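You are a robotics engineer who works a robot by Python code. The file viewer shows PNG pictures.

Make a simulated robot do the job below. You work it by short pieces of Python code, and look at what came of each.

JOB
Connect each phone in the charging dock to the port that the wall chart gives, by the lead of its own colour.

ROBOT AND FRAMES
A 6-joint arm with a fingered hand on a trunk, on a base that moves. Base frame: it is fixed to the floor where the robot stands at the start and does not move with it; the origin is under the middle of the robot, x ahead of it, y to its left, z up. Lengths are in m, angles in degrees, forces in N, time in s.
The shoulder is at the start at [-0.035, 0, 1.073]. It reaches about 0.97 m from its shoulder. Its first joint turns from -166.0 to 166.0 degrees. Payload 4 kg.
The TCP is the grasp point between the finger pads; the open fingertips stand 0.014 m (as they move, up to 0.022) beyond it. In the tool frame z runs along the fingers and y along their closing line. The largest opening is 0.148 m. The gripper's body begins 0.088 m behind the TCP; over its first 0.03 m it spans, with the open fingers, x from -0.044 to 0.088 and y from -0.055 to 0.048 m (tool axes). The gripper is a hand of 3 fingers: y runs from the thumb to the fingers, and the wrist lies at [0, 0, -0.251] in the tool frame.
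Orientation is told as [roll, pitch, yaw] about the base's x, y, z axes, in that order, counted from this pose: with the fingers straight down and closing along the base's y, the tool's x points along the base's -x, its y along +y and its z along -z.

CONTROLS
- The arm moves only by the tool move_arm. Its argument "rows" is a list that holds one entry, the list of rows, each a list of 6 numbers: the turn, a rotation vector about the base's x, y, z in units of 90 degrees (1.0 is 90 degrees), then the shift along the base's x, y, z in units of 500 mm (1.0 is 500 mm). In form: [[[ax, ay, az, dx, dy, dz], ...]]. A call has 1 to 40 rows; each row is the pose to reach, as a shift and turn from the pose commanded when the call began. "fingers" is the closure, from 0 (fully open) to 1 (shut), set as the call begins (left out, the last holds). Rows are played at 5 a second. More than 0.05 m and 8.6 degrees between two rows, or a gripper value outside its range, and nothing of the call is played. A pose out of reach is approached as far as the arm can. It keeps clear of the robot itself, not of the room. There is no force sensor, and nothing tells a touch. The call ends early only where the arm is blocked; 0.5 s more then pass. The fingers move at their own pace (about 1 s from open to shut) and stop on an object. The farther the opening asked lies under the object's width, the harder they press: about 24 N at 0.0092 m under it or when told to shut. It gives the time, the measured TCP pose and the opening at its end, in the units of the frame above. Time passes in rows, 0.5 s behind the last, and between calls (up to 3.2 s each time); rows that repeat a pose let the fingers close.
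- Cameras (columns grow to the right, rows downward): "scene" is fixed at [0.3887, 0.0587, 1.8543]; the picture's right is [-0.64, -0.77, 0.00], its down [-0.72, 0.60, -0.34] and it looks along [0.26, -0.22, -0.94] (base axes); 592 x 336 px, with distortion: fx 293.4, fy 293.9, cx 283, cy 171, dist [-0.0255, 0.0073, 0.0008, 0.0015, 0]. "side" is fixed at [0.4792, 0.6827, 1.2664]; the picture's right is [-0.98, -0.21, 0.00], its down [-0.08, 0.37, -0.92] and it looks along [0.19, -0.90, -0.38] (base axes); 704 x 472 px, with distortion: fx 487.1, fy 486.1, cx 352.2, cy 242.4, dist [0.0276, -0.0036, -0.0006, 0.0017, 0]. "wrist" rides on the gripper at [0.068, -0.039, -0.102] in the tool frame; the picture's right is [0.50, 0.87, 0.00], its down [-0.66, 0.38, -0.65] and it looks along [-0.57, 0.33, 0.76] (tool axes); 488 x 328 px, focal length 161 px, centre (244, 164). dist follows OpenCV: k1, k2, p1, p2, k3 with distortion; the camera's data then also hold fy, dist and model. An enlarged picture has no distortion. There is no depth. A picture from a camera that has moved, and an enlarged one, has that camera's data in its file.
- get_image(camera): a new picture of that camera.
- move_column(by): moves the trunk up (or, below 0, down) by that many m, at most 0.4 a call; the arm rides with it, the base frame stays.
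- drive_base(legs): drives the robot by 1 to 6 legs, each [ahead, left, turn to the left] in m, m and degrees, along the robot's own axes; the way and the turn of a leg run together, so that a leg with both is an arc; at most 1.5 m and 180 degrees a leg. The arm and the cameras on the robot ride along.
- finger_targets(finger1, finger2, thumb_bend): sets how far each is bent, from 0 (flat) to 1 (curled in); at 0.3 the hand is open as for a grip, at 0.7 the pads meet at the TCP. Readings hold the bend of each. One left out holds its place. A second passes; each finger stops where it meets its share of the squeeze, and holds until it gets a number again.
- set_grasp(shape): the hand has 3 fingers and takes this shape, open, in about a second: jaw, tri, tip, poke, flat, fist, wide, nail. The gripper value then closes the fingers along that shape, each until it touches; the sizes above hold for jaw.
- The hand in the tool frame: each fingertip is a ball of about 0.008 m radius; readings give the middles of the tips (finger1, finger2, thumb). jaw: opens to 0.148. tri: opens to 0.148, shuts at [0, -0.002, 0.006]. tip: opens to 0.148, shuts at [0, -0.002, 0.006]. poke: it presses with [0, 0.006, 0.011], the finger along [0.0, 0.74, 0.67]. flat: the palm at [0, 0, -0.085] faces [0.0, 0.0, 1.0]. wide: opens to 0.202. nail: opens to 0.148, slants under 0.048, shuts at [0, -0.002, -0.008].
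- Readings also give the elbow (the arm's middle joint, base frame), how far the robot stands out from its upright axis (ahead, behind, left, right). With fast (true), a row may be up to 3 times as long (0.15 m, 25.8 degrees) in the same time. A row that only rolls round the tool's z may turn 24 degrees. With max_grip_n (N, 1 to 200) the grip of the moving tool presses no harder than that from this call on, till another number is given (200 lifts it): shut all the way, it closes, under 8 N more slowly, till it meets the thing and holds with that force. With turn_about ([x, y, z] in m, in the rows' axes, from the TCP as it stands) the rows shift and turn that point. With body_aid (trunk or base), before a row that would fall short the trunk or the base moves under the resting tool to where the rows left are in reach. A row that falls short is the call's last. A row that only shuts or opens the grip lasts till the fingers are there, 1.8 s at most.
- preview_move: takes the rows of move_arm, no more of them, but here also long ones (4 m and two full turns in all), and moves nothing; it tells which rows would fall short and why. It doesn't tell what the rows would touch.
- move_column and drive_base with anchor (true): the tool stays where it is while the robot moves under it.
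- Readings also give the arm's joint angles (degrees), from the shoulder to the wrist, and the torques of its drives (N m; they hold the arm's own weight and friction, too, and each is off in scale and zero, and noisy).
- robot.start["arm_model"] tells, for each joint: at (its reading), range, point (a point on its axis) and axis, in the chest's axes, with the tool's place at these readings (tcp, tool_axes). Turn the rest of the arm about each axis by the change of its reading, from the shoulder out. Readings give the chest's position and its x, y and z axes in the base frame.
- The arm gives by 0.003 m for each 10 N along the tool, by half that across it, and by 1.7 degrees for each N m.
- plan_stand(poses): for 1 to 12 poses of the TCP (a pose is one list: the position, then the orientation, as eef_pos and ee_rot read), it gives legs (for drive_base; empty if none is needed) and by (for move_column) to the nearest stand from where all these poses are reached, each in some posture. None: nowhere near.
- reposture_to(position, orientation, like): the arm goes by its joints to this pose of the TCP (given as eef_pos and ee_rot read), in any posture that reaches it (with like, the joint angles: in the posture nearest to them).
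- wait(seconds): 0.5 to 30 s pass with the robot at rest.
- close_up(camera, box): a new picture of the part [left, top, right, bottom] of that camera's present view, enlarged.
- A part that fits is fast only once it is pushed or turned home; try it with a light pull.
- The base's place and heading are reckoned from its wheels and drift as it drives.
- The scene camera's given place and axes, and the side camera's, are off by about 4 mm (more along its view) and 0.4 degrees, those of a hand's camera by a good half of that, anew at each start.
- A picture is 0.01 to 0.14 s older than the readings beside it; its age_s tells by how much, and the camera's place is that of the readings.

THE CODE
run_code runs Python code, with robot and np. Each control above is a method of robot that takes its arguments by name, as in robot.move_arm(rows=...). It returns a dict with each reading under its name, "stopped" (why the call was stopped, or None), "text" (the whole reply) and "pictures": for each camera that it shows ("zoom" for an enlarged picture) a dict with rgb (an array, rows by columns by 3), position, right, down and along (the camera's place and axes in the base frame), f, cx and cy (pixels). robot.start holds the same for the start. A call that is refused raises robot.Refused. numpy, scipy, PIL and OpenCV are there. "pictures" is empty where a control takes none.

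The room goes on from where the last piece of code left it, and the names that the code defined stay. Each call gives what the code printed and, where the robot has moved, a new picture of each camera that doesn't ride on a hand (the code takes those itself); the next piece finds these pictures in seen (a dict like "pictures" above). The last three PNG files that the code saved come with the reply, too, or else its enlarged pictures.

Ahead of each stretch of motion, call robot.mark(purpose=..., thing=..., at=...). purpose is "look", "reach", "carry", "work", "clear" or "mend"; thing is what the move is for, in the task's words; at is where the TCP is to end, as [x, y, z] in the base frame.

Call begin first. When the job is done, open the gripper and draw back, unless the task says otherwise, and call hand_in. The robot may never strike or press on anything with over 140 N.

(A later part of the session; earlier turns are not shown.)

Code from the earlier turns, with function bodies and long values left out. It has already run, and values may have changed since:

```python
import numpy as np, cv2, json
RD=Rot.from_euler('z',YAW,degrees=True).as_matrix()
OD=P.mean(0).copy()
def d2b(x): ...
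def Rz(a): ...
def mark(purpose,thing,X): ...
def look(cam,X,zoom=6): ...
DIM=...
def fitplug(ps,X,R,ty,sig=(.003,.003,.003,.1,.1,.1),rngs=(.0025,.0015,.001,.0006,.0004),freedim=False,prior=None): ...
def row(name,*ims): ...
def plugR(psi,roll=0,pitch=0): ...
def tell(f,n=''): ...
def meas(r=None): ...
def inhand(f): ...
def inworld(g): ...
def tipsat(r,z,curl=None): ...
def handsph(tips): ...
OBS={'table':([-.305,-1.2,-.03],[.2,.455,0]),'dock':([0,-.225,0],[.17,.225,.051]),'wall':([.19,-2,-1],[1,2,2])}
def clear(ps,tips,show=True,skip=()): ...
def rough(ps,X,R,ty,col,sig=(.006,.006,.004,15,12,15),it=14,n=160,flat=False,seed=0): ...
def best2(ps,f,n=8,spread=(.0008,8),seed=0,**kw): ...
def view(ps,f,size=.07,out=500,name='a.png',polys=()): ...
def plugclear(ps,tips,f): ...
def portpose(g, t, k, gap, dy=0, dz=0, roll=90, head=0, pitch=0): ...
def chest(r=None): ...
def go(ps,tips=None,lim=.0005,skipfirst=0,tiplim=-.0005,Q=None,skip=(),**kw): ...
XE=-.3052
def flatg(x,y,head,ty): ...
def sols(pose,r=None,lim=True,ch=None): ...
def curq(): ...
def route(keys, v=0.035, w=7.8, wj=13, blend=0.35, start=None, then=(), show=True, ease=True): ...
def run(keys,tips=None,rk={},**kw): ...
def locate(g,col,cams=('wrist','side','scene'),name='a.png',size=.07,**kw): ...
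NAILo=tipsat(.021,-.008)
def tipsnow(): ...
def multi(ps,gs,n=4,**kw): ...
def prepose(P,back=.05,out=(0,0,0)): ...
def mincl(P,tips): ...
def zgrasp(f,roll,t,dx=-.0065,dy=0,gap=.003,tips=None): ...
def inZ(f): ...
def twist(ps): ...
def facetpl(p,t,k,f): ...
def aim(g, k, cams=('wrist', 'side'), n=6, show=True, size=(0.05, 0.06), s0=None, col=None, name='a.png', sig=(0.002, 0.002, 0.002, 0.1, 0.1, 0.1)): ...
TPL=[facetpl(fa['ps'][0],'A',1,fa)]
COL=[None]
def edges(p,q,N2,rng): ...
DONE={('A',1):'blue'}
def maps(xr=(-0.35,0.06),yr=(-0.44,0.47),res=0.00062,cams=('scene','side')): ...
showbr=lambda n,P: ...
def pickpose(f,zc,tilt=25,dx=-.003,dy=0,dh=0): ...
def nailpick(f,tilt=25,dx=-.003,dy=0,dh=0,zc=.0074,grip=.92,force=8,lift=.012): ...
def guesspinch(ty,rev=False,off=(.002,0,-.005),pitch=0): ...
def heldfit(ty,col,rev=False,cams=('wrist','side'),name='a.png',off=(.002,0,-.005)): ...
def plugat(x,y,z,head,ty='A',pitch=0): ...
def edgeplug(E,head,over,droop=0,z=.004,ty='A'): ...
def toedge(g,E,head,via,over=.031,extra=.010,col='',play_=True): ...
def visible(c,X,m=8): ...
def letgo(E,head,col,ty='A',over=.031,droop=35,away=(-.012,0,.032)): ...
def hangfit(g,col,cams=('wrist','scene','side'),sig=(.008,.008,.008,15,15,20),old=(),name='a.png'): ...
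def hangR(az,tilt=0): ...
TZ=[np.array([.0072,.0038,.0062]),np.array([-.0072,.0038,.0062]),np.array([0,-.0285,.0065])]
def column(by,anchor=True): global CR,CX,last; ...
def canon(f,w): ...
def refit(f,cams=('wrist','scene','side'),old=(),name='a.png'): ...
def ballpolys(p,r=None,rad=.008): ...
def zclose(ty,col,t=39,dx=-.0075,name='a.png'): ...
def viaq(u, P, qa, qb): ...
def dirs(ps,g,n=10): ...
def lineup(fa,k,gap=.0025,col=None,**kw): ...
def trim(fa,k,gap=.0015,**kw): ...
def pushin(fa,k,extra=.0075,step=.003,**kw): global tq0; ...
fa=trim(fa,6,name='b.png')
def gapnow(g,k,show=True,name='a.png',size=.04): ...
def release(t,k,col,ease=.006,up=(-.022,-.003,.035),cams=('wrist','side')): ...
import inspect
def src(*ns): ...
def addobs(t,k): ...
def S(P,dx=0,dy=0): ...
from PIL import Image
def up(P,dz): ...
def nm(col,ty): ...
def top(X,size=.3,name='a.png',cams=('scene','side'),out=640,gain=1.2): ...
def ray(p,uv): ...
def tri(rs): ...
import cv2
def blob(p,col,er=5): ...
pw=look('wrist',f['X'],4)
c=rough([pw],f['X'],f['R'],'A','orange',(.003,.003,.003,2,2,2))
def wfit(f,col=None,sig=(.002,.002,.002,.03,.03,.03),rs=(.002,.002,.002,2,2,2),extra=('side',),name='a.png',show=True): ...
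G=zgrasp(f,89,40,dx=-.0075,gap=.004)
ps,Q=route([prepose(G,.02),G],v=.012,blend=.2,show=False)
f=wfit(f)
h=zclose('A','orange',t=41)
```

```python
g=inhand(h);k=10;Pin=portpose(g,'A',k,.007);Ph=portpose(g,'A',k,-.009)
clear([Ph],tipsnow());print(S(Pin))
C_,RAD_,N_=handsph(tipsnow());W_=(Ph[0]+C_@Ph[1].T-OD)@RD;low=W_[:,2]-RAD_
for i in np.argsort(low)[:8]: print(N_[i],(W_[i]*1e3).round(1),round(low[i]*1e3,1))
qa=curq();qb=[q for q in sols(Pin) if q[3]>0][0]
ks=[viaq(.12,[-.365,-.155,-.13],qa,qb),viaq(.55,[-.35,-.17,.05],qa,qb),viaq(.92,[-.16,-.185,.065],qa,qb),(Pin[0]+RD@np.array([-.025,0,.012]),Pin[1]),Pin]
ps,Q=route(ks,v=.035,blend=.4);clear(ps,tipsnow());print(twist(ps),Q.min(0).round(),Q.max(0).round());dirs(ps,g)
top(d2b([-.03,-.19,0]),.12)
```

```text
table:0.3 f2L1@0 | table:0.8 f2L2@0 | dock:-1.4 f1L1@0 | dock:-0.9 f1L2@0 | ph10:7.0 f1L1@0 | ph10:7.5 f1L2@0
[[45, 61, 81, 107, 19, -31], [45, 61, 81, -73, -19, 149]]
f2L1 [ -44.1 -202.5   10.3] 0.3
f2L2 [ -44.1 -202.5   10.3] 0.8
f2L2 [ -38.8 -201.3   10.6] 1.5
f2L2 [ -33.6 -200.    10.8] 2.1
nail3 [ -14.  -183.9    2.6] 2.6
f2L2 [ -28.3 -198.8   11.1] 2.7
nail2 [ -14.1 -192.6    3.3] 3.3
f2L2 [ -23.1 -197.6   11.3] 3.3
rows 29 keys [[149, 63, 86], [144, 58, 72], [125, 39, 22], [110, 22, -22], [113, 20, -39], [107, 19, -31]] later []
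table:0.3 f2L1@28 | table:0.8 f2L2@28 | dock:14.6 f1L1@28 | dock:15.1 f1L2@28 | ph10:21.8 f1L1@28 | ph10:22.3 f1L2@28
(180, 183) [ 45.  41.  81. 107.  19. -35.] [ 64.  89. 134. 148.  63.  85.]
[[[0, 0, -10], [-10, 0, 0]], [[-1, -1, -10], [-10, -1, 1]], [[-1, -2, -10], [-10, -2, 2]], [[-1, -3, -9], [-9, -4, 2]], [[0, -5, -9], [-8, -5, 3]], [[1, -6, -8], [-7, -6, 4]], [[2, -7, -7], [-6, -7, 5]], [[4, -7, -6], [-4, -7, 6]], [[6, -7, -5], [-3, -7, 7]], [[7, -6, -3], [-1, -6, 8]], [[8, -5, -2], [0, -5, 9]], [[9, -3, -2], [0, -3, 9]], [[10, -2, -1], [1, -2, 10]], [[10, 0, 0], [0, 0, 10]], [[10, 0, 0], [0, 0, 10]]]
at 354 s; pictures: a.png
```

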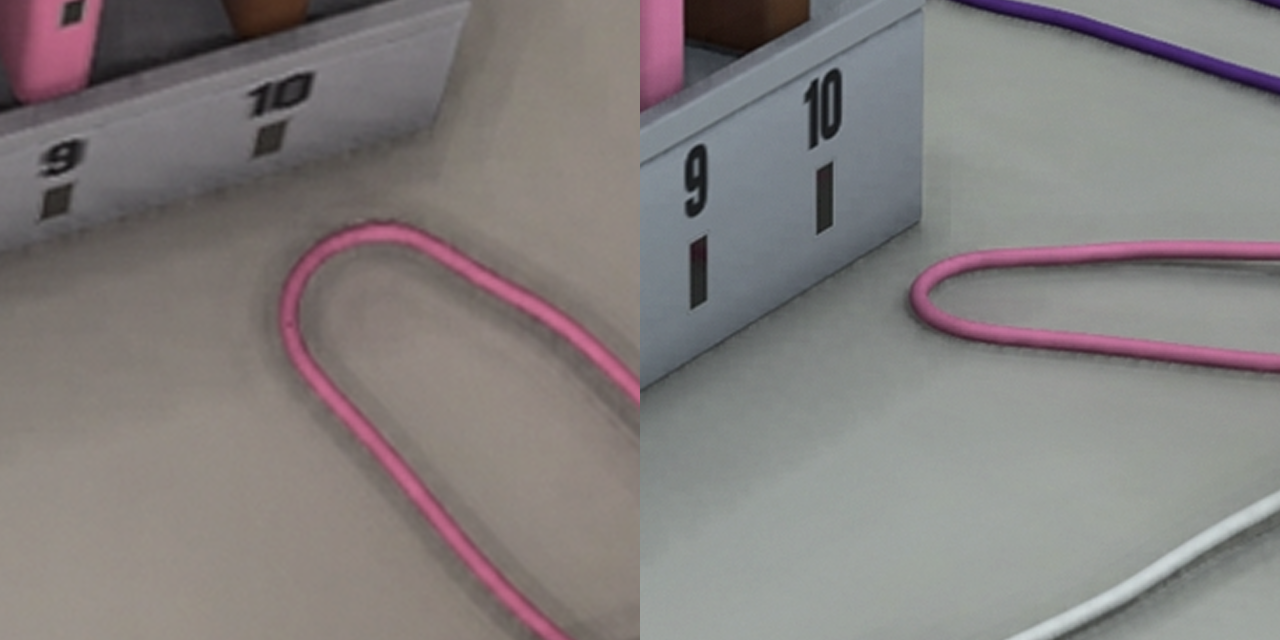

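```python
Pin=portpose(g,'A',k,.007,dz=.002)
ks=ks[:3]+[(Pin[0]+RD@np.array([-.018,0,.014]),Pin[1]),Pin];mark('carry',nm('orange','A'),Pin[0])
run(ks,rk=dict(v=.035,blend=.4));fa=aim(inworld(g),k,col='orange');inZ(inworld(fa['g']))
```

```text
rows 29 keys [[149, 63, 86], [144, 58, 72], [125, 39, 22], [110, 22, -22], [110, 20, -36], [106, 19, -31]] later []
table:2.3 f2L1@28 | table:2.8 f2L2@28 | dock:14.6 f1L1@28 | dock:15.1 f1L2@28 | ph10:21.7 f1L1@28 | ph10:22.2 f1L2@28
t 359.9  D [ -38.  -189.1   23.1] read-cmd [2.  1.2 1. ] bend [0.69, 0.69, 0.7] tips [[7.4, 7.4, 6.1], [-7.0, 8.0, 7.1], [1.2, -10.5, 6.9]] F [ 1.3 -3.2 -3.8]
Traceback (most recent call last):
  File "code294", line 3, in <module>
    run(ks,rk=dict(v=.035,blend=.4));fa=aim(inworld(g),k,col='orange');inZ(inworld(fa['g']))
                                        ~~~^^^^^^^^^^^^^^^^^^^^^^^^^^^
  File "code236", line 20, in aim
    s,sc_,nn=rimfit(p,t,k,dict(g1,X=g1['X']+s0),s0)
             ~~~~~~^^^^^^^^^^^^^^^^^^^^^^^^^^^^^^^^
  File "code236", line 14, in rimfit
    o,d=ray(p0,*(proj(p0,P)[0]+b));return s0+P-(o+d*((P-o)@d)),s1.max(),ok.sum()
        ~~~^^^^^^^^^^^^^^^^^^^^^^^
TypeError: ray() takes 2 positional arguments but 3 were given
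at 360 s; pictures: scene, side, 938_zoom.png
```

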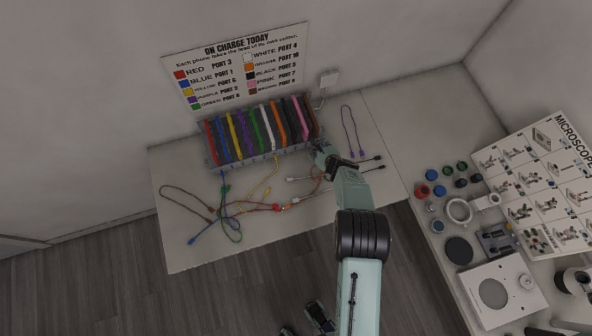

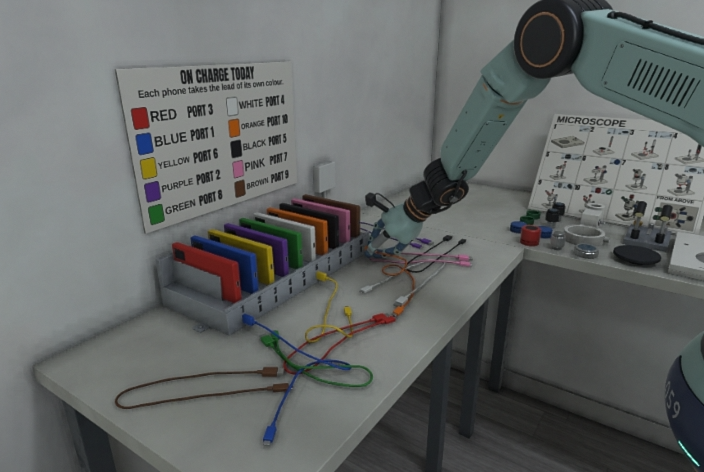

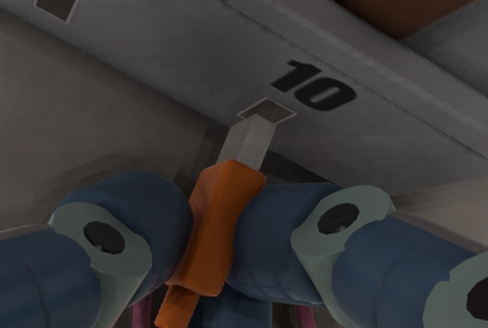

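```python
import linecache,re
CODE={n:''.join(v[2]) for n,v in linecache.cache.items() if n.startswith('code') and len(v)==4}
def olddefs(name):
    out=[]
    for n,s_ in sorted(CODE.items(),key=lambda z:int(re.sub(r'\D','',z[0]) or 0)):
        m=re.search(r'^def %s\(.*?(?=^\S)'%name,s_+'\nX',re.S|re.M)
        if m: out.append((n,m.group(0)))
    return out
for nme in ('ray','tri','blob','S','top','up','nm','wfit'):
    for n,s_ in olddefs(nme): print(n,s_[:400])
# globals that the helpers rely on
import types
used=set()
def names(co):
    import dis
    s_={i.argval for i in dis.get_instructions(co) if i.opname=='LOAD_GLOBAL'}
    for c_ in co.co_consts:
        if isinstance(c_,types.CodeType): s_|=names(c_)
    return s_
for n,v in list(globals().items()):
    if isinstance(v,types.FunctionType) and v.__code__.co_filename.startswith('code'): used|=names(v.__code__)
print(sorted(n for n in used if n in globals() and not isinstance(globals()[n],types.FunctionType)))
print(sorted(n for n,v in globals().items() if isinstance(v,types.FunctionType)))
```

```text
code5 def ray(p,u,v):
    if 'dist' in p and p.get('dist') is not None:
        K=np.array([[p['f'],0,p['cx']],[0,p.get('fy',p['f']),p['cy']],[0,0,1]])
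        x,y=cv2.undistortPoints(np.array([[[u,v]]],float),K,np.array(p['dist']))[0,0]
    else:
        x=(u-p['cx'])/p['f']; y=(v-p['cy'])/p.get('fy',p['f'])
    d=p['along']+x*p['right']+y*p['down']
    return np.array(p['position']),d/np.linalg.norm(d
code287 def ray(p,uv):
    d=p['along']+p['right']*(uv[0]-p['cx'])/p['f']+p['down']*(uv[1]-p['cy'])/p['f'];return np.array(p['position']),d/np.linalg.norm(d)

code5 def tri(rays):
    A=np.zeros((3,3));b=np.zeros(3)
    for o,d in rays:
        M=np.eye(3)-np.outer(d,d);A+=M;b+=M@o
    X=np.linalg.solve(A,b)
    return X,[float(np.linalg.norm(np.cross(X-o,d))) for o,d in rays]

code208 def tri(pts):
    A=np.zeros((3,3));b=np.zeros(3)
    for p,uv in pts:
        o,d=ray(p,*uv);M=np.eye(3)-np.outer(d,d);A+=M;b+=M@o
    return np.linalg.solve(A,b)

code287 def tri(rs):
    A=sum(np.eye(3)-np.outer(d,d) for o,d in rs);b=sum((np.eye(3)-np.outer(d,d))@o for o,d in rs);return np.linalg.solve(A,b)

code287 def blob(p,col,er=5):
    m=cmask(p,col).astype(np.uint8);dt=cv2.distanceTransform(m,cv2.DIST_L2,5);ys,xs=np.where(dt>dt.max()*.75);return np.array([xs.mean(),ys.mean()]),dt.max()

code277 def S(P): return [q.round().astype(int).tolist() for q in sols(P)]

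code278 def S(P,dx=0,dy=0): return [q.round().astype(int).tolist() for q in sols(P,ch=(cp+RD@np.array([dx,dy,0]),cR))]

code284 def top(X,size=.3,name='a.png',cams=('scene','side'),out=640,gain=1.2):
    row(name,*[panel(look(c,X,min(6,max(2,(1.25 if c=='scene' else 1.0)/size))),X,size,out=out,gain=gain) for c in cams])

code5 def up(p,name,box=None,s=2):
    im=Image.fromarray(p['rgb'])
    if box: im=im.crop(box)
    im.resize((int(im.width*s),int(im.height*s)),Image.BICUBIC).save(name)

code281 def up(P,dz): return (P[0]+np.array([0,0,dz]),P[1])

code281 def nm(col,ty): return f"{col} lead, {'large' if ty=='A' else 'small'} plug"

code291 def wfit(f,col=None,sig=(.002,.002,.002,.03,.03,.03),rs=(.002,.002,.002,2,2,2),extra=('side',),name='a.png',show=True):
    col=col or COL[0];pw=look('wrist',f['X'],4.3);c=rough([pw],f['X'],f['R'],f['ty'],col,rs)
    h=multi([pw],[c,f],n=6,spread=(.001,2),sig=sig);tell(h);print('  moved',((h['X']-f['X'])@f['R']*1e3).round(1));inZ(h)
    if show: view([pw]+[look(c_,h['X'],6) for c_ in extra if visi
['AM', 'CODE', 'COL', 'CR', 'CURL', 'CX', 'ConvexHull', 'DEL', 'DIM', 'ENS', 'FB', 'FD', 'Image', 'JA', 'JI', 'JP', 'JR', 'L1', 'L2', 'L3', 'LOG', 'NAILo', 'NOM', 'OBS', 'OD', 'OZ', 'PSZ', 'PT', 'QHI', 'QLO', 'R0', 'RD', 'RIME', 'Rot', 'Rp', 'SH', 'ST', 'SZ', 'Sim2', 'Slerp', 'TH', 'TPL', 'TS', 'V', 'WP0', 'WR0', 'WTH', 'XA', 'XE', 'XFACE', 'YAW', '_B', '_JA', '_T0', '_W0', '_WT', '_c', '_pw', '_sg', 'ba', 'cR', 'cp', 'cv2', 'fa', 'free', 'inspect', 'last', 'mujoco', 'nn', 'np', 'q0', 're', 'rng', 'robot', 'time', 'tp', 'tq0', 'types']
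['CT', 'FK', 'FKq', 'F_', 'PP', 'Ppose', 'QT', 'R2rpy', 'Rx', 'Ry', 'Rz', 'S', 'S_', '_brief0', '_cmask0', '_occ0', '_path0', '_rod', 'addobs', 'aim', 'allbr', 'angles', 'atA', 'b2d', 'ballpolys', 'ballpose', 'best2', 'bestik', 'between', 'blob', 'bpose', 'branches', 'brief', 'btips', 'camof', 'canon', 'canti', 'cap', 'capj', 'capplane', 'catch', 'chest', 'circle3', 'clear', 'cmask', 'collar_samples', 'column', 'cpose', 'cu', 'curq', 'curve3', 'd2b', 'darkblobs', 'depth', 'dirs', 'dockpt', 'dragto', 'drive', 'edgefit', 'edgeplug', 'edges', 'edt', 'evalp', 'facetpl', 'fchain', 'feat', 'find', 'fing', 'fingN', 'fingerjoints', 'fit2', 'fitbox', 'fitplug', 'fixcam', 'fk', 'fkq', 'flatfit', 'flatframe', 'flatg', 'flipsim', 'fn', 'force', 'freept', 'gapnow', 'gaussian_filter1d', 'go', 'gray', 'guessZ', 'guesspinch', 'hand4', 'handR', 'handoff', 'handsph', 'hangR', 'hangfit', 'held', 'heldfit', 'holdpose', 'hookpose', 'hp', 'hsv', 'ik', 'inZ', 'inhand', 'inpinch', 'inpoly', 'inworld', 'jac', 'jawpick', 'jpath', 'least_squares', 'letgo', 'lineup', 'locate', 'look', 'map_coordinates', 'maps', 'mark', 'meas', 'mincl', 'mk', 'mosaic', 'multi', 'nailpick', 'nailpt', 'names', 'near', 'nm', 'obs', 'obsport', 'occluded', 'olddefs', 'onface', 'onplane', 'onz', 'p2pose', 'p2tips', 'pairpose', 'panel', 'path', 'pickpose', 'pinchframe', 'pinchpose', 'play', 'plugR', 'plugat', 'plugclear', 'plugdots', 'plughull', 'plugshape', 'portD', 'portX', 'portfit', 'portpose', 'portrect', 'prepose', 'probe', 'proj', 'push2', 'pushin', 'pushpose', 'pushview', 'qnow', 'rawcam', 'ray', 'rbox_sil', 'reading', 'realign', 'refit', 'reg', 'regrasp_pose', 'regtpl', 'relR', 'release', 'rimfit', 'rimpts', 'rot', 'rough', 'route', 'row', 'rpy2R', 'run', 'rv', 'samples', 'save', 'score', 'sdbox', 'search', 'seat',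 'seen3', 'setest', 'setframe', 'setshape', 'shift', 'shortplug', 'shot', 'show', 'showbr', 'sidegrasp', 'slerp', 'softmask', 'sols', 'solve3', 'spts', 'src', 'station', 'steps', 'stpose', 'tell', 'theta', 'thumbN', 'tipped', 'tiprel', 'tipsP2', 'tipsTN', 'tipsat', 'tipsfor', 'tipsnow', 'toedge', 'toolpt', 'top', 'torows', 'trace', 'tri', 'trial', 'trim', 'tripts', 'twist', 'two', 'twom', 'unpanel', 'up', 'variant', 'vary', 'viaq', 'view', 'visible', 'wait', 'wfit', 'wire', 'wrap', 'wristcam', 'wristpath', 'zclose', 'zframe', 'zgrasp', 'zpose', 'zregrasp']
at 360 s; pictures: none, as the robot has not moved
```

```python
def ray(p,u,v):
    if 'dist' in p and p.get('dist') is not None:
        K=np.array([[p['f'],0,p['cx']],[0,p.get('fy',p['f']),p['cy']],[0,0,1]])
        x,y=cv2.undistortPoints(np.array([[[u,v]]],float),K,np.array(p['dist']))[0,0]
    else:
        x=(u-p['cx'])/p['f']; y=(v-p['cy'])/p.get('fy',p['f'])
    d=p['along']+x*p['right']+y*p['down']
    return np.array(p['position']),d/np.linalg.norm(d)
def tri(pts):
    A=np.zeros((3,3));b=np.zeros(3)
    for p,uv in pts:
        o,d=ray(p,*uv);M=np.eye(3)-np.outer(d,d);A+=M;b+=M@o
    return np.linalg.solve(A,b)
def S(P,dx=0,dy=0):
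    cp_,cR_=chest();return [q.round().astype(int).tolist() for q in sols(P,ch=(cp_+RD@np.array([dx,dy,0]),cR_))]
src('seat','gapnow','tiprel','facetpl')
fa=aim(inworld(g),k,col='orange');inZ(inworld(fa['g']))
```

```text
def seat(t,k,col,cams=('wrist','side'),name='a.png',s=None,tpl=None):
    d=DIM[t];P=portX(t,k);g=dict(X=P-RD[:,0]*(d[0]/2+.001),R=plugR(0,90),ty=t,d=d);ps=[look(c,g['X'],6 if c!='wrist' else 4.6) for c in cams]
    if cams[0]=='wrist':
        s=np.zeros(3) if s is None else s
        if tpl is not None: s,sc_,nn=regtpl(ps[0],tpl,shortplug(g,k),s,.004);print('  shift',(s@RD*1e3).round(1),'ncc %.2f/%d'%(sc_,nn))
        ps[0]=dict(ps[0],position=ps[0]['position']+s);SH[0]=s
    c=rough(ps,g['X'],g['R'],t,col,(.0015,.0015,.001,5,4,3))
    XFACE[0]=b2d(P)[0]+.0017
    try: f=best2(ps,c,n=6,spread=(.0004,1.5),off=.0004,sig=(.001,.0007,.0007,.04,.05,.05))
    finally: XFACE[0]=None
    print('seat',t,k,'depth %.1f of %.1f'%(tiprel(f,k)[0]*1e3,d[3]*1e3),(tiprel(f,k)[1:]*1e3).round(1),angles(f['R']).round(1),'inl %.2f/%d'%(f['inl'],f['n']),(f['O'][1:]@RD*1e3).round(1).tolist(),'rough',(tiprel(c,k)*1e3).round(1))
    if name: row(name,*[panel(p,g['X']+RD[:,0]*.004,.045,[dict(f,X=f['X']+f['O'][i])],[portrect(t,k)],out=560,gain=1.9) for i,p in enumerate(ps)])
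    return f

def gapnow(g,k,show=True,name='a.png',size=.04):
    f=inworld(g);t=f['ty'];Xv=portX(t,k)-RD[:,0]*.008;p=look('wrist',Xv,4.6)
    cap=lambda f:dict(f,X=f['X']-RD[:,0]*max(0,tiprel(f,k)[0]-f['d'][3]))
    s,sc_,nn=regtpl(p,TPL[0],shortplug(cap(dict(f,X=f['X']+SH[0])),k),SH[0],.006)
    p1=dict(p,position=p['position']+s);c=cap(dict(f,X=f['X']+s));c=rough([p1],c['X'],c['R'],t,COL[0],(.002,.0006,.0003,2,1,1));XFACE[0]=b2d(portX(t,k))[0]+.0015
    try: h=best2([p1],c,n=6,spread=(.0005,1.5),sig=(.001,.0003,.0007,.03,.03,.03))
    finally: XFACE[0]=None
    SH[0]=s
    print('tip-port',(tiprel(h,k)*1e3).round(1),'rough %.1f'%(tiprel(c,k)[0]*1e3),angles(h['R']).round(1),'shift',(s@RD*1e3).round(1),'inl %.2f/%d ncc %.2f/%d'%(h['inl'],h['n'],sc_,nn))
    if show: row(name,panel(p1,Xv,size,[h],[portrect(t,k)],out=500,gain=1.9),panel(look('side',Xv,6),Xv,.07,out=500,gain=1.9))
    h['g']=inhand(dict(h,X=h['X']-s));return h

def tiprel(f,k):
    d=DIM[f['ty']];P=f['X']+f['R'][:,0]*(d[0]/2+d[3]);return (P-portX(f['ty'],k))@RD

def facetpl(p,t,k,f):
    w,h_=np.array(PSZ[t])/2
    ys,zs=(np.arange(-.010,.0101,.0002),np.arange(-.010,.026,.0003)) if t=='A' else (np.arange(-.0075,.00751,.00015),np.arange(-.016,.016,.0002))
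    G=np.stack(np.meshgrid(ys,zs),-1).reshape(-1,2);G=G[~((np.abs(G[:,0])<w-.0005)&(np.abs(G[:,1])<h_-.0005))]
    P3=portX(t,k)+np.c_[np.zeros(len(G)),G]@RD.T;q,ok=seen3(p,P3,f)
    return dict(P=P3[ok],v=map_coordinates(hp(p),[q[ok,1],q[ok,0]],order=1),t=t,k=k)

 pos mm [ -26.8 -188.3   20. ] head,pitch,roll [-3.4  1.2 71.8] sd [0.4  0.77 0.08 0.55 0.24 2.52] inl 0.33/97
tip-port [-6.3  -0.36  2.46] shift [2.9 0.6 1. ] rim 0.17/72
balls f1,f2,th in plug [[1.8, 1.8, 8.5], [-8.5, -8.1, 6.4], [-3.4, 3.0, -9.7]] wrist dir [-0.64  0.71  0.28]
at 360 s; pictures: a.png
```

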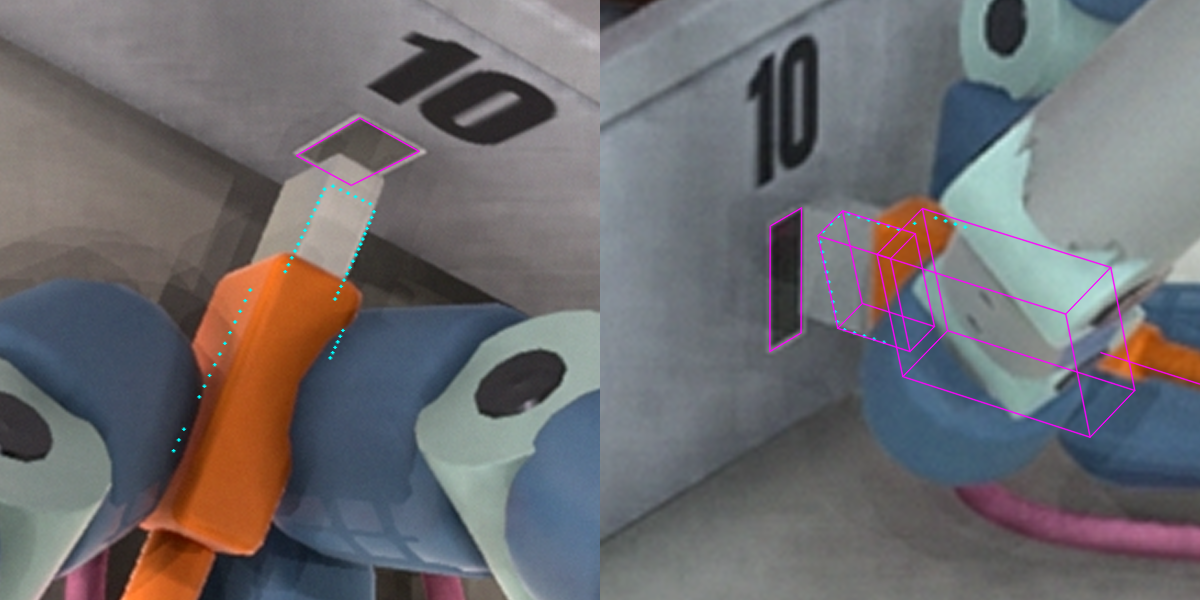

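```python
fa=aim(inworld(g),k,n=10);inZ(inworld(fa['g']))
```

```text
pos mm [ -25.1 -186.9   22. ] head,pitch,roll [ 0.1  1.9 90.6] sd [0.13 0.39 0.14 0.4  0.28 0.78] inl 0.69/110
tip-port [-4.59  2.29  4.66] shift [2.9 0.6 1. ] rim 0.17/72
balls f1,f2,th in plug [[-0.4, 2.5, 9.0], [-10.9, -7.4, 9.6], [-4.5, -2.1, -8.9]] wrist dir [-0.63  0.77 -0.01]
at 360 s; pictures: a.png
```

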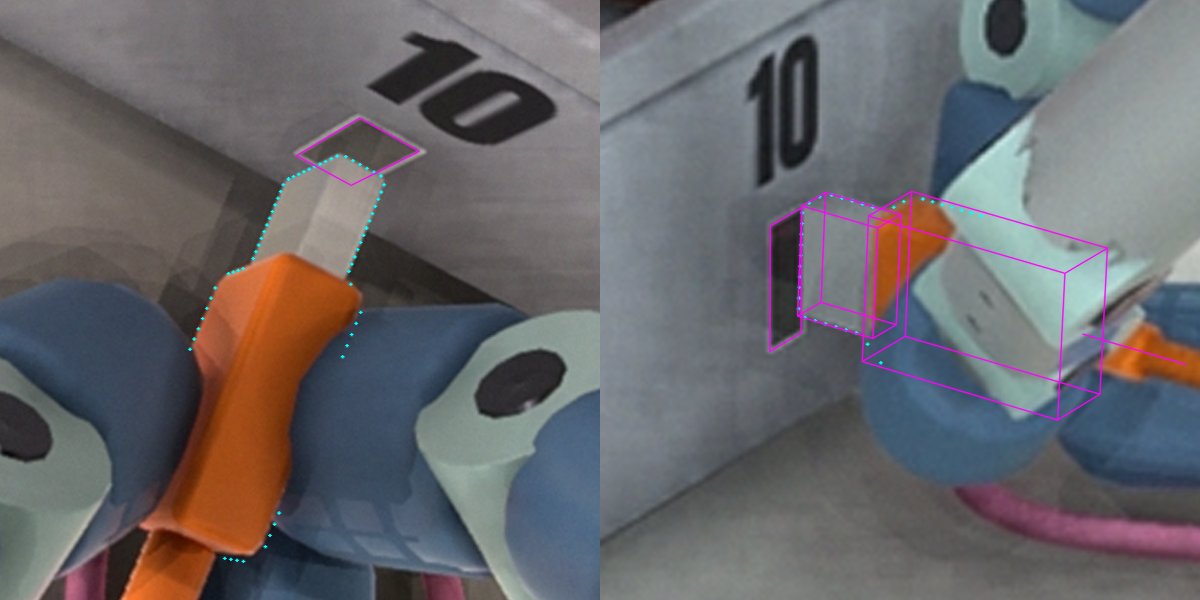

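```python
TPL[0]=facetpl(fa['ps'][0],'A',k,fa);fa=lineup(fa,k,n=8);inZ(inworld(fa['g']))
```

```text
table:-0.6 f2L1@0 | table:-0.1 f2L2@0 | dock:12.4 f1L1@0 | dock:12.9 f1L2@0 | ph10:20.5 f1L1@0 | ph10:21.0 f1L2@0
 pos mm [ -23.5 -188.6   17.1] head,pitch,roll [ 0.2  0.4 90.1] sd [0.13 0.35 0.12 0.38 0.23 0.54] inl 0.77/106
tip-port [-3.04  0.58 -0.72] shift [2.3 1.2 0.6] rim 0.24/47
balls f1,f2,th in plug [[-0.4, 3.0, 8.9], [-11.0, -6.9, 9.4], [-4.6, -1.7, -9.0]] wrist dir [-0.63  0.78 -0.01]
at 361 s; pictures: scene, side, a.png
```

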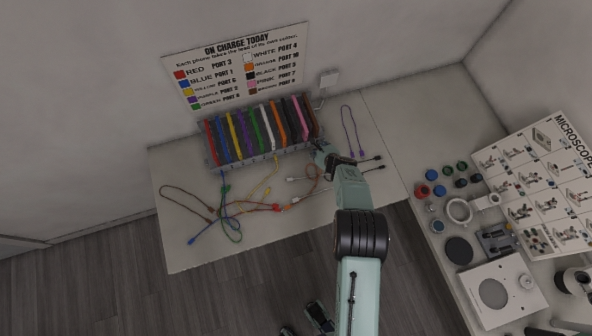

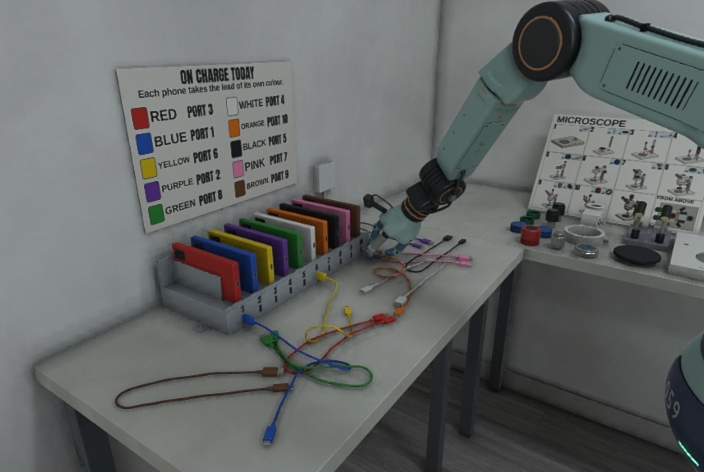

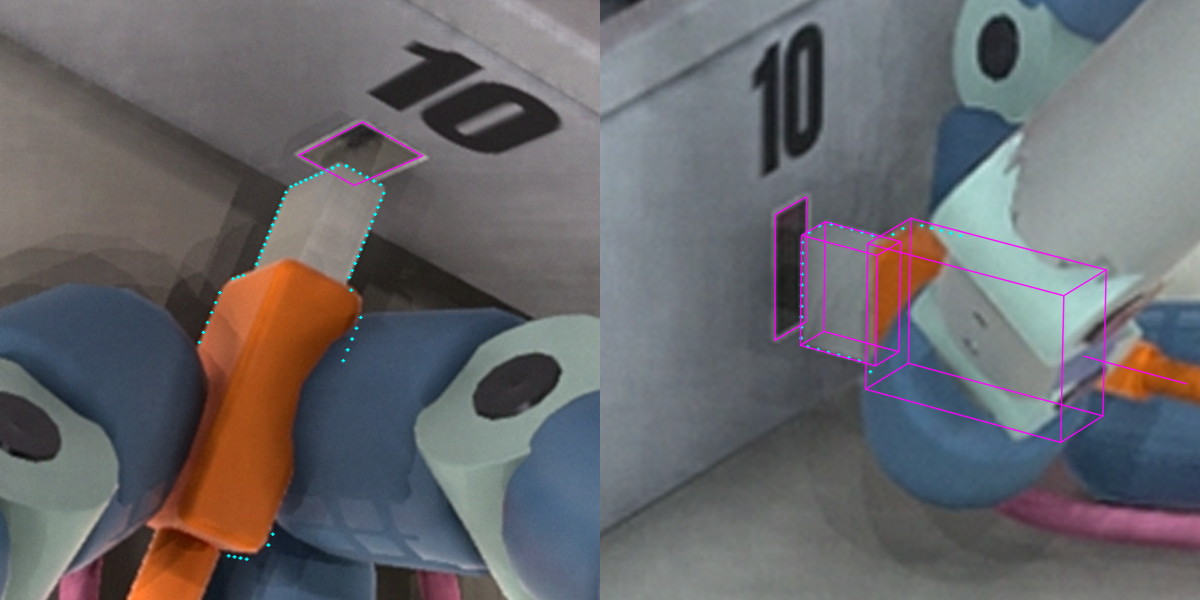

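```python
mark('work',nm('orange','A'),meas()[0]+RD[:,0]*.012);h=pushin(fa,k)
```

```text
t 362.8  D [ -16.3 -191.8   20.2] read-cmd [-3.   0.7  0.4] bend [0.7, 0.68, 0.69] tips [[5.7, 7.0, 5.1], [-7.2, 7.3, 7.0], [-0.3, -11.2, 6.8]] F [-14.1   1.9  -1.1]
tip-port [ 9.4 -0.1 -0.2] rough 8.4 [-0.3  0.2 91.2] shift [-3.7  0.4  0.6] inl 0.69/29 ncc 0.98/3094
balls f1,f2,th in plug [[-1.2, 3.0, 9.3], [-10.0, -6.6, 9.8], [-4.8, -2.5, -8.8]] wrist dir [-0.63  0.78 -0.02]
at 363 s; pictures: scene, side, a.png
```

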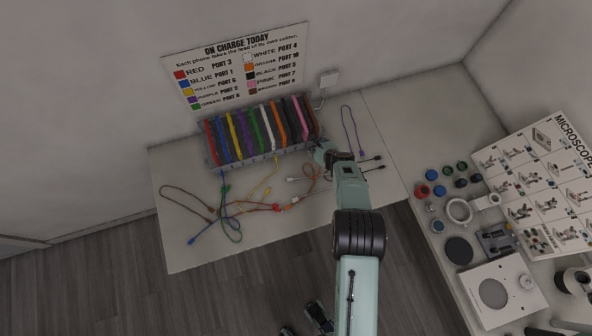

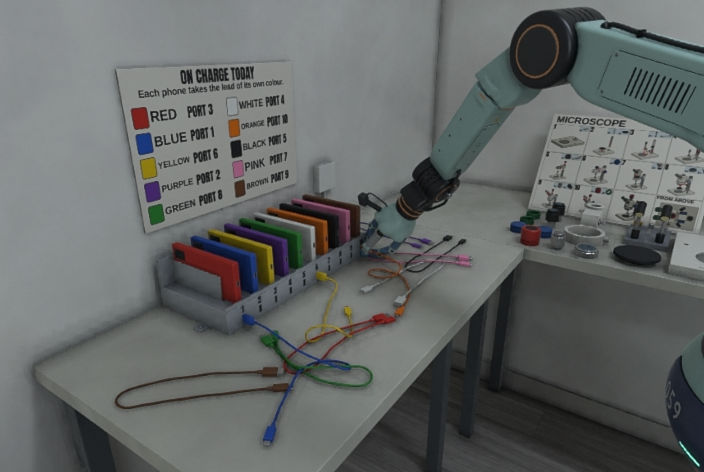

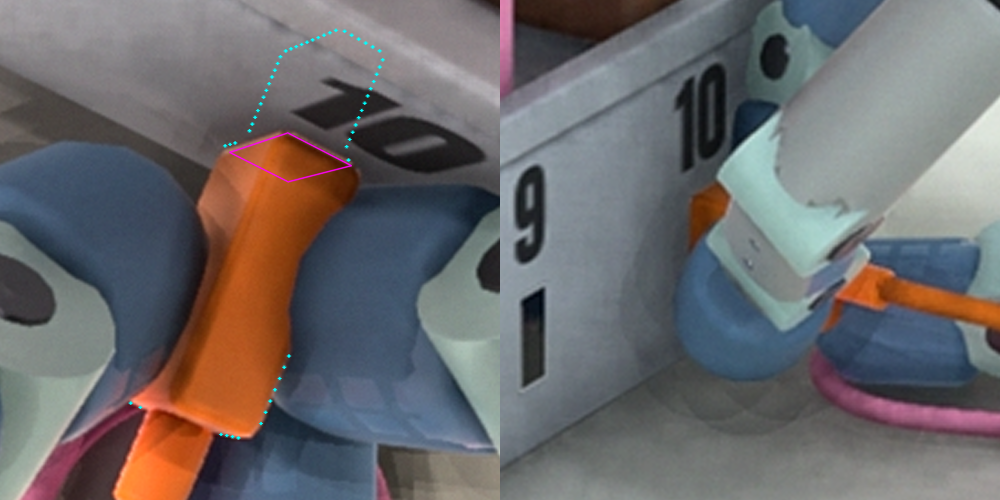

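```python
fs=release('A',10,'orange');DONE[('A',10)]='orange';addobs('A',10)
row('c.png',np.array(Image.open('a.png')));maps()
```

```text
dock:-0.3 f1L1@0 | dock:0.2 f1L2@0 | ph10:10.8 f1L1@0 | ph10:11.3 f1L2@0
  shift [ 1.5 -0.1  0.5] ncc 0.97/6472
seat A 10 depth 9.6 of 9.0 [0.  0.2] [ 0.   0.1 89.8] inl 0.68/111 [[0.1, 0.1, -0.0]] rough [ 9.2 -2.1 -0.3]
at 366 s; pictures: scene, side, c.png, a.png, b.png
```

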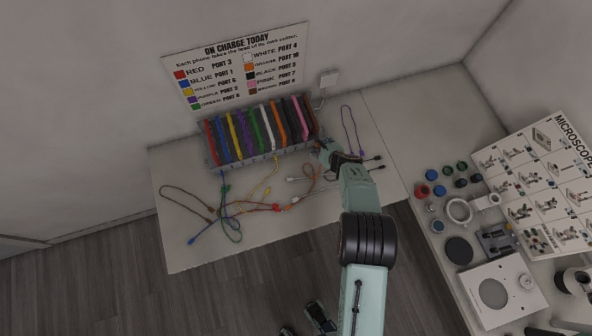

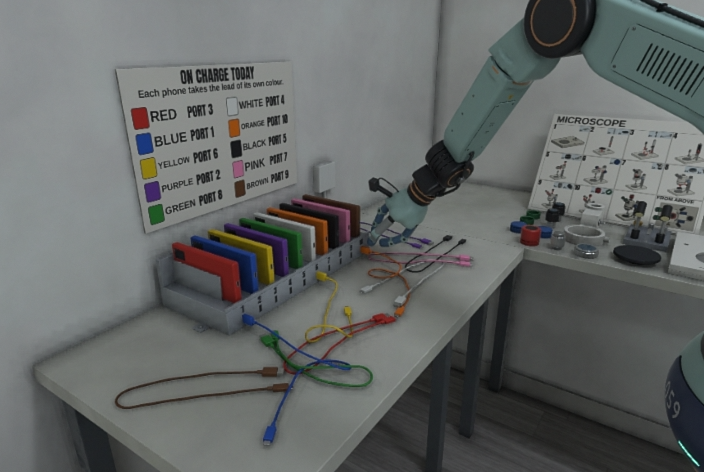

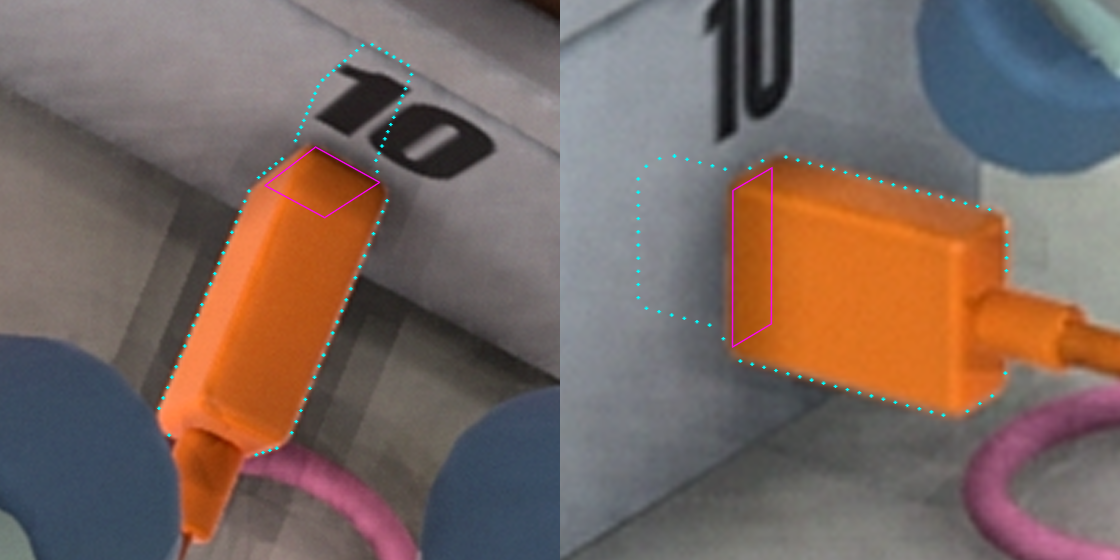

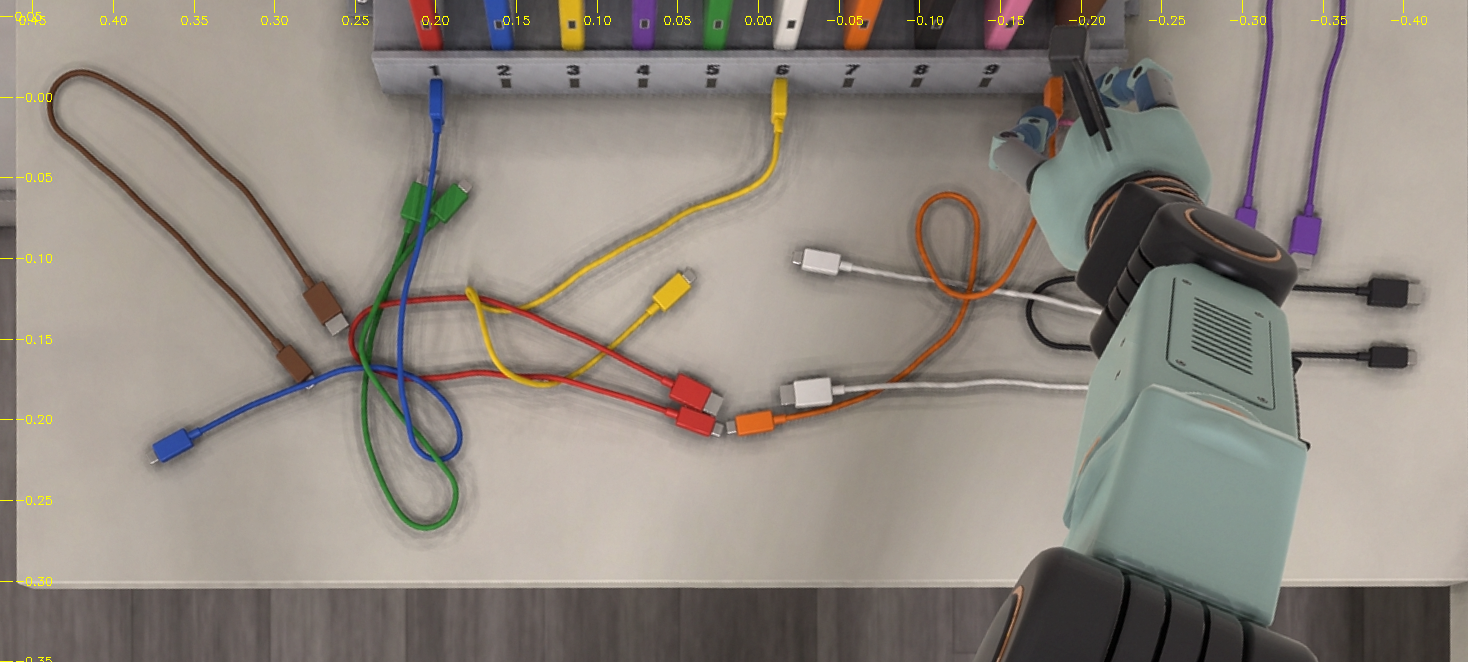

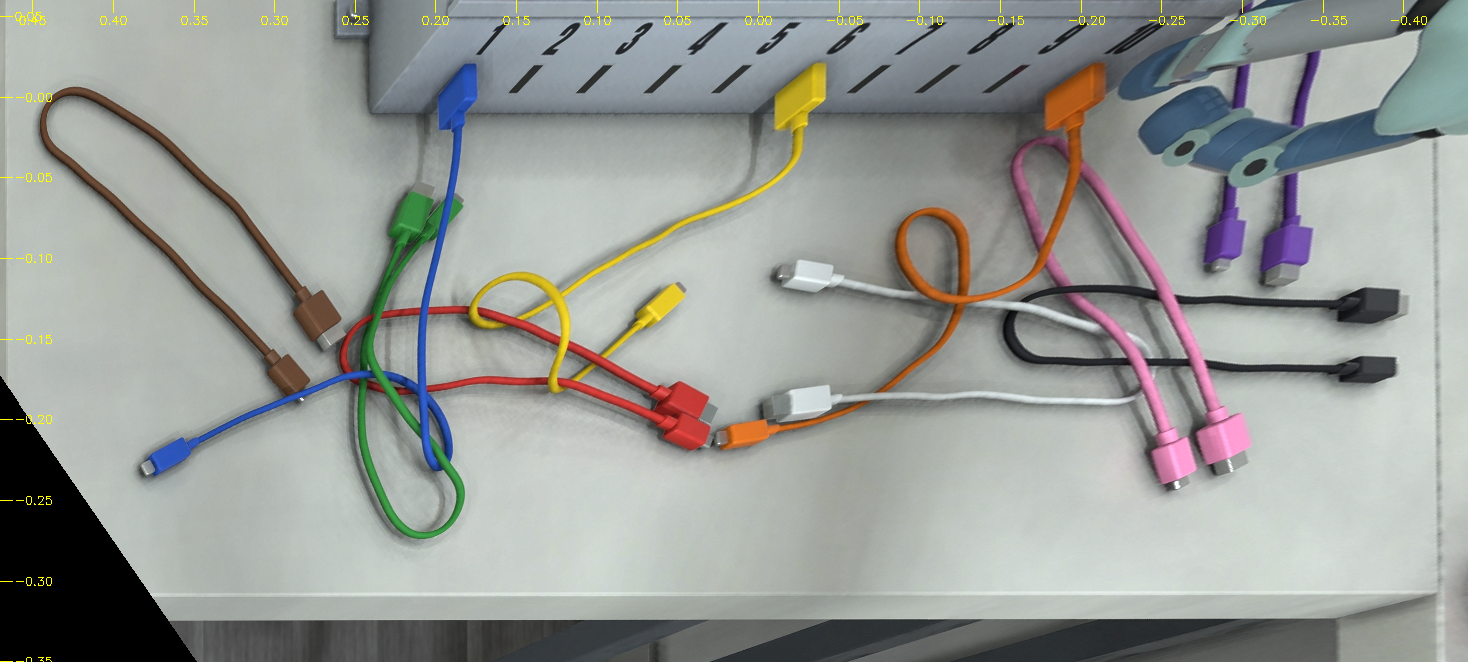

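```python
def hung(o,dep,droop,y=-.1,ty='A',az=0): return dict(X=d2b([XE-o,y,-dep]),R=RD@Rz(az)@RD.T@plugR(180,0,-droop),ty=ty,d=DIM[ty])
for side,w in (('from right',-RD[:,1]),('from left',RD[:,1])):
    print(side)
    for o,dep,dr in ((.025,.025,60),(.025,.04,75),(.02,.06,85),(.015,.08,90),(.012,.10,90),(.012,.13,90)):
        ff=canon(hung(o,dep,dr),w);out=[]
        for mis in (15,25,35):
            c_=max((mincl(zgrasp(ff,90+s_*mis,39,dx=-.0075,gap=.005,tips=TZ),TZ)+(s_,) for s_ in (1,-1)),key=lambda z:z[0]);out.append(f'{mis}: {c_[0]*1e3:.1f} {c_[1]} {c_[2]}')
        print('  ',o,dep,dr,out,S(zgrasp(ff,90+c_[2]*25,39,tips=TZ)))
for n,s_ in CODE.items():
    if 'hangR(' in s_ and n<'code270': print(n,[l for l in s_.split('\n') if 'hangR(' in l][:2])
```

```text
from right
   0.025 0.025 60 ['15: -21.0 f3L1 -1', '25: -15.7 f3L1 -1', '35: -10.6 f3L1 -1'] [[59, 61, 94, 44, 63, 145], [59, 61, 94, -136, -63, -35]]
   0.025 0.04 75 ['15: -20.7 f3L0 -1', '25: -12.5 f3L0 -1', '35: -5.9 f3L1 -1'] [[62, 62, 101, 57, 58, 121], [62, 62, 101, -123, -58, -59]]
   0.02 0.06 85 ['15: -15.0 f3L0 -1', '25: -11.5 f3L0 -1', '35: -3.3 f3L1 -1'] [[64, 66, 102, 66, 58, 104], [64, 66, 102, -114, -58, -76]]
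   0.015 0.08 90 ['15: -10.6 f3L0 -1', '25: -2.8 f3L0 -1', '35: 4.3 f3L0 -1'] [[64, 70, 100, 70, 58, 96], [64, 70, 100, -110, -58, -84]]
   0.012 0.1 90 ['15: -1.9 palm -1', '25: 8.8 f3L0 -1', '35: 16.6 f3L0 -1'] [[64, 73, 97, 71, 58, 96], [64, 73, 97, -109, -58, -84]]
   0.012 0.13 90 ['15: 9.4 palm -1', '25: 23.1 palm -1', '35: 35.4 palm -1'] [[63, 77, 93, 72, 58, 95], [63, 77, 93, -108, -58, -85]]
from left
   0.025 0.025 60 ['15: -19.9 f2L1 1', '25: -19.5 f2L1 1', '35: -18.6 f2L1 1'] [[16, 56, 111, -73, 45, 39], [16, 56, 111, 107, -45, -141]]
   0.025 0.04 75 ['15: -19.2 f2L1 1', '25: -17.5 f2L1 1', '35: -15.9 f2L1 1'] [[15, 57, 118, -95, 45, 72], [15, 57, 118, 85, -45, -108]]
   0.02 0.06 85 ['15: -18.2 f2L1 1', '25: -15.3 f2L1 1', '35: -13.9 f2L1 1'] [[14, 61, 120, -108, 49, 93], [14, 61, 120, 72, -49, -87]]
   0.015 0.08 90 ['15: -17.7 f2L0 1', '25: -14.0 f2L0 1', '35: -9.3 f2L1 1'] [[14, 65, 119, -114, 53, 102], [14, 65, 119, 66, -53, -78]]
   0.012 0.1 90 ['15: -18.3 f2L0 1', '25: -11.9 f2L0 1', '35: -4.0 f2L0 1'] [[14, 68, 116, -114, 53, 102], [14, 68, 116, 66, -53, -78]]
   0.012 0.13 90 ['15: -14.4 palm 1', '25: -2.9 palm 1', '35: 7.3 palm 1'] [[14, 73, 112, -114, 53, 103], [14, 73, 112, 66, -53, -77]]
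code258 ['def hangR(az,tilt=0):', "fp=dict(X=d2b([-.327,.283,-.05]),R=hangR(198),ty='A',d=DIM['A'])"]
at 366 s; pictures: none, as the robot has not moved
```

```python
OBS['tab2']=([-1.5,-1.2,-.028],[-.28,-.425,0]);OBS['parts']=([-1.5,-1.2,0],[-.27,-.445,.07])
COL[0]='pink';f=locate(flatg(-.207,-.297,-157,'A'),'pink',cams=('side',));fc=locate(flatg(-.222,-.262,-157,'C'),'pink',cams=('side',),name='b.png')
print(((fc['X']-f['X'])@f['R']*1e3).round(1))
def pickopts(f,others=()):
  for tilt in (20,):
    for dx,dh in ((-.003,0),(.0015,180)):
        ks=[pickpose(f,z,tilt,dx,0,dh) for z in (.0098,.0074)]
        print(tilt,dh,S(ks[-1]),[[(round(float(c_[0])*1e3,1),c_[1]) for c_ in [plugclear([k_],NAILo,o) for k_ in ks]] for o in others])
pickopts(f,[fc]);print(curq().round())
```

```text
pink pos mm [-210.5 -306.9    4.6] head,pitch,roll [-152.4   -5.1   -0.5] sd [0.24 1.16 0.48 0.61 0.75 1.75] inl 0.86/85
   offsets [] inl [0.84, 0.86]
pink pos mm [-224.1 -274.6    5. ] head,pitch,roll [-152.8   -5.5    0.5] sd [0.39 1.8  0.81 1.01 1.58 3.49] inl 0.80/75
   offsets [] inl [0.8, 0.29]
[ -2.9 -34.9  -0.2]
20 0 [] [[(-4.2, 'f2L2'), (-6.6, 'f2L2')]]
20 180 [[61, 60, 78, 40, 38, -38], [61, 60, 78, -140, -38, 142]] [[(-2.8, 'f3L2'), (-4.9, 'f3L2')]]
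[ 46.  56.  83.  92.  18. -18.]
at 366 s; pictures: a.png, b.png
```

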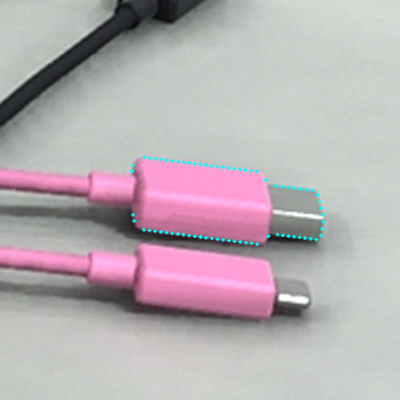

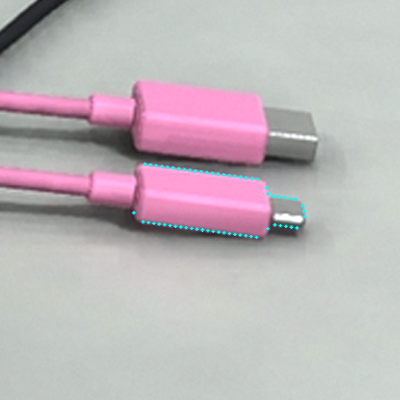

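```python
def hover(f,col,via=(),cams=('wrist','side'),**kw):
    hv=pickpose(f,.024,**kw);mark('reach',nm(col,f['ty']),pickpose(f,.0074,**kw)[0])
    run(list(via)+[up(hv,.022),hv],tips=tipsat(.025,0),fingers=.81,max_grip_n=200,skipfirst=1,rk=dict(then=[]))
    return locate(f,col,cams=cams)
KW=dict(tilt=20,dx=.0015,dh=180)
f=hover(f,'pink',**KW)
```

```text
rows 11 keys [[92, 18, -18], [38, 40, -36], [40, 39, -37]] later []
table:15.1 f3L1@9 | table:3.7 nail3@9 | coA10:19.0 nail3@0
t 368.6  D [-200.  -301.4   20.3] read-cmd [1.4 0.1 0.4] bend [0.67, 0.68, 0.56] tips [[18.7, 11.0, -8.4], [-19.7, 11.0, -7.7], [0.8, -22.8, -7.5]] F [-0.2  0.6  1.7]
pink pos mm [-211.5 -305.     4.7] head,pitch,roll [-152.5   -4.7    0.3] sd [0.19 0.29 0.49 1.06 0.51 0.41] inl 0.75/138
   offsets [[0.5, -0.2, 0.7]] inl [0.76, 0.75]
at 369 s; pictures: scene, side, a.png
```

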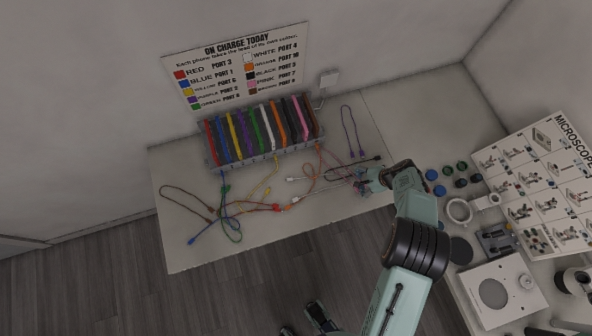

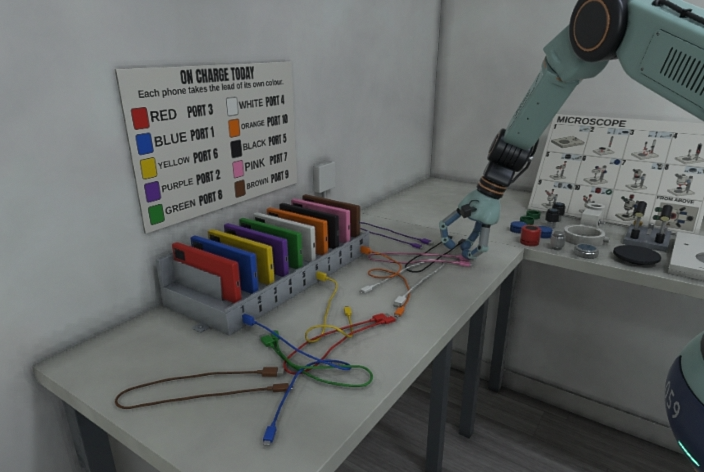

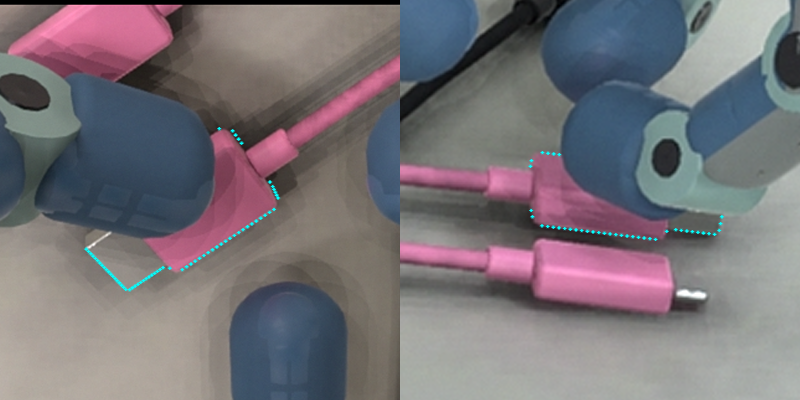

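```python
nailpick(f,**KW);h=heldfit('A','pink',True)
```

```text
table:5.4 f3L1@3 | table:-0.9 nail3@3
t 370.9  D [-201.1 -299.6    3.7] read-cmd [0.9 1.6 3. ] bend [0.74, 0.71, 0.58] tips [[8.8, 5.0, -10.8], [-13.5, 9.9, -7.5], [0.5, -15.8, -10.2]] F [-2.2  0.8  8.6]
t 372.1  D [-201.1 -299.6   15.7] read-cmd [2.1 2.1 0.9] bend [0.73, 0.71, 0.58] tips [[11.8, 6.1, -9.9], [-15.3, 7.8, -8.1], [-0.6, -16.2, -7.7]] F [0.6 0.4 0.1]
chord 0.0281
held pos mm [-210.9 -303.5   12.5] head,pitch,roll [-152.1   -4.4    3.7] sd [0.35 0.43 0.81 1.69 1.85 0.97] inl 0.62/86
balls in plug frame [[-0.5, -12.2, 8.3], [0.5, 15.9, 6.7]] wrist dir [0.27 0.06 0.96]
at 372 s; pictures: scene, side, a.png
```

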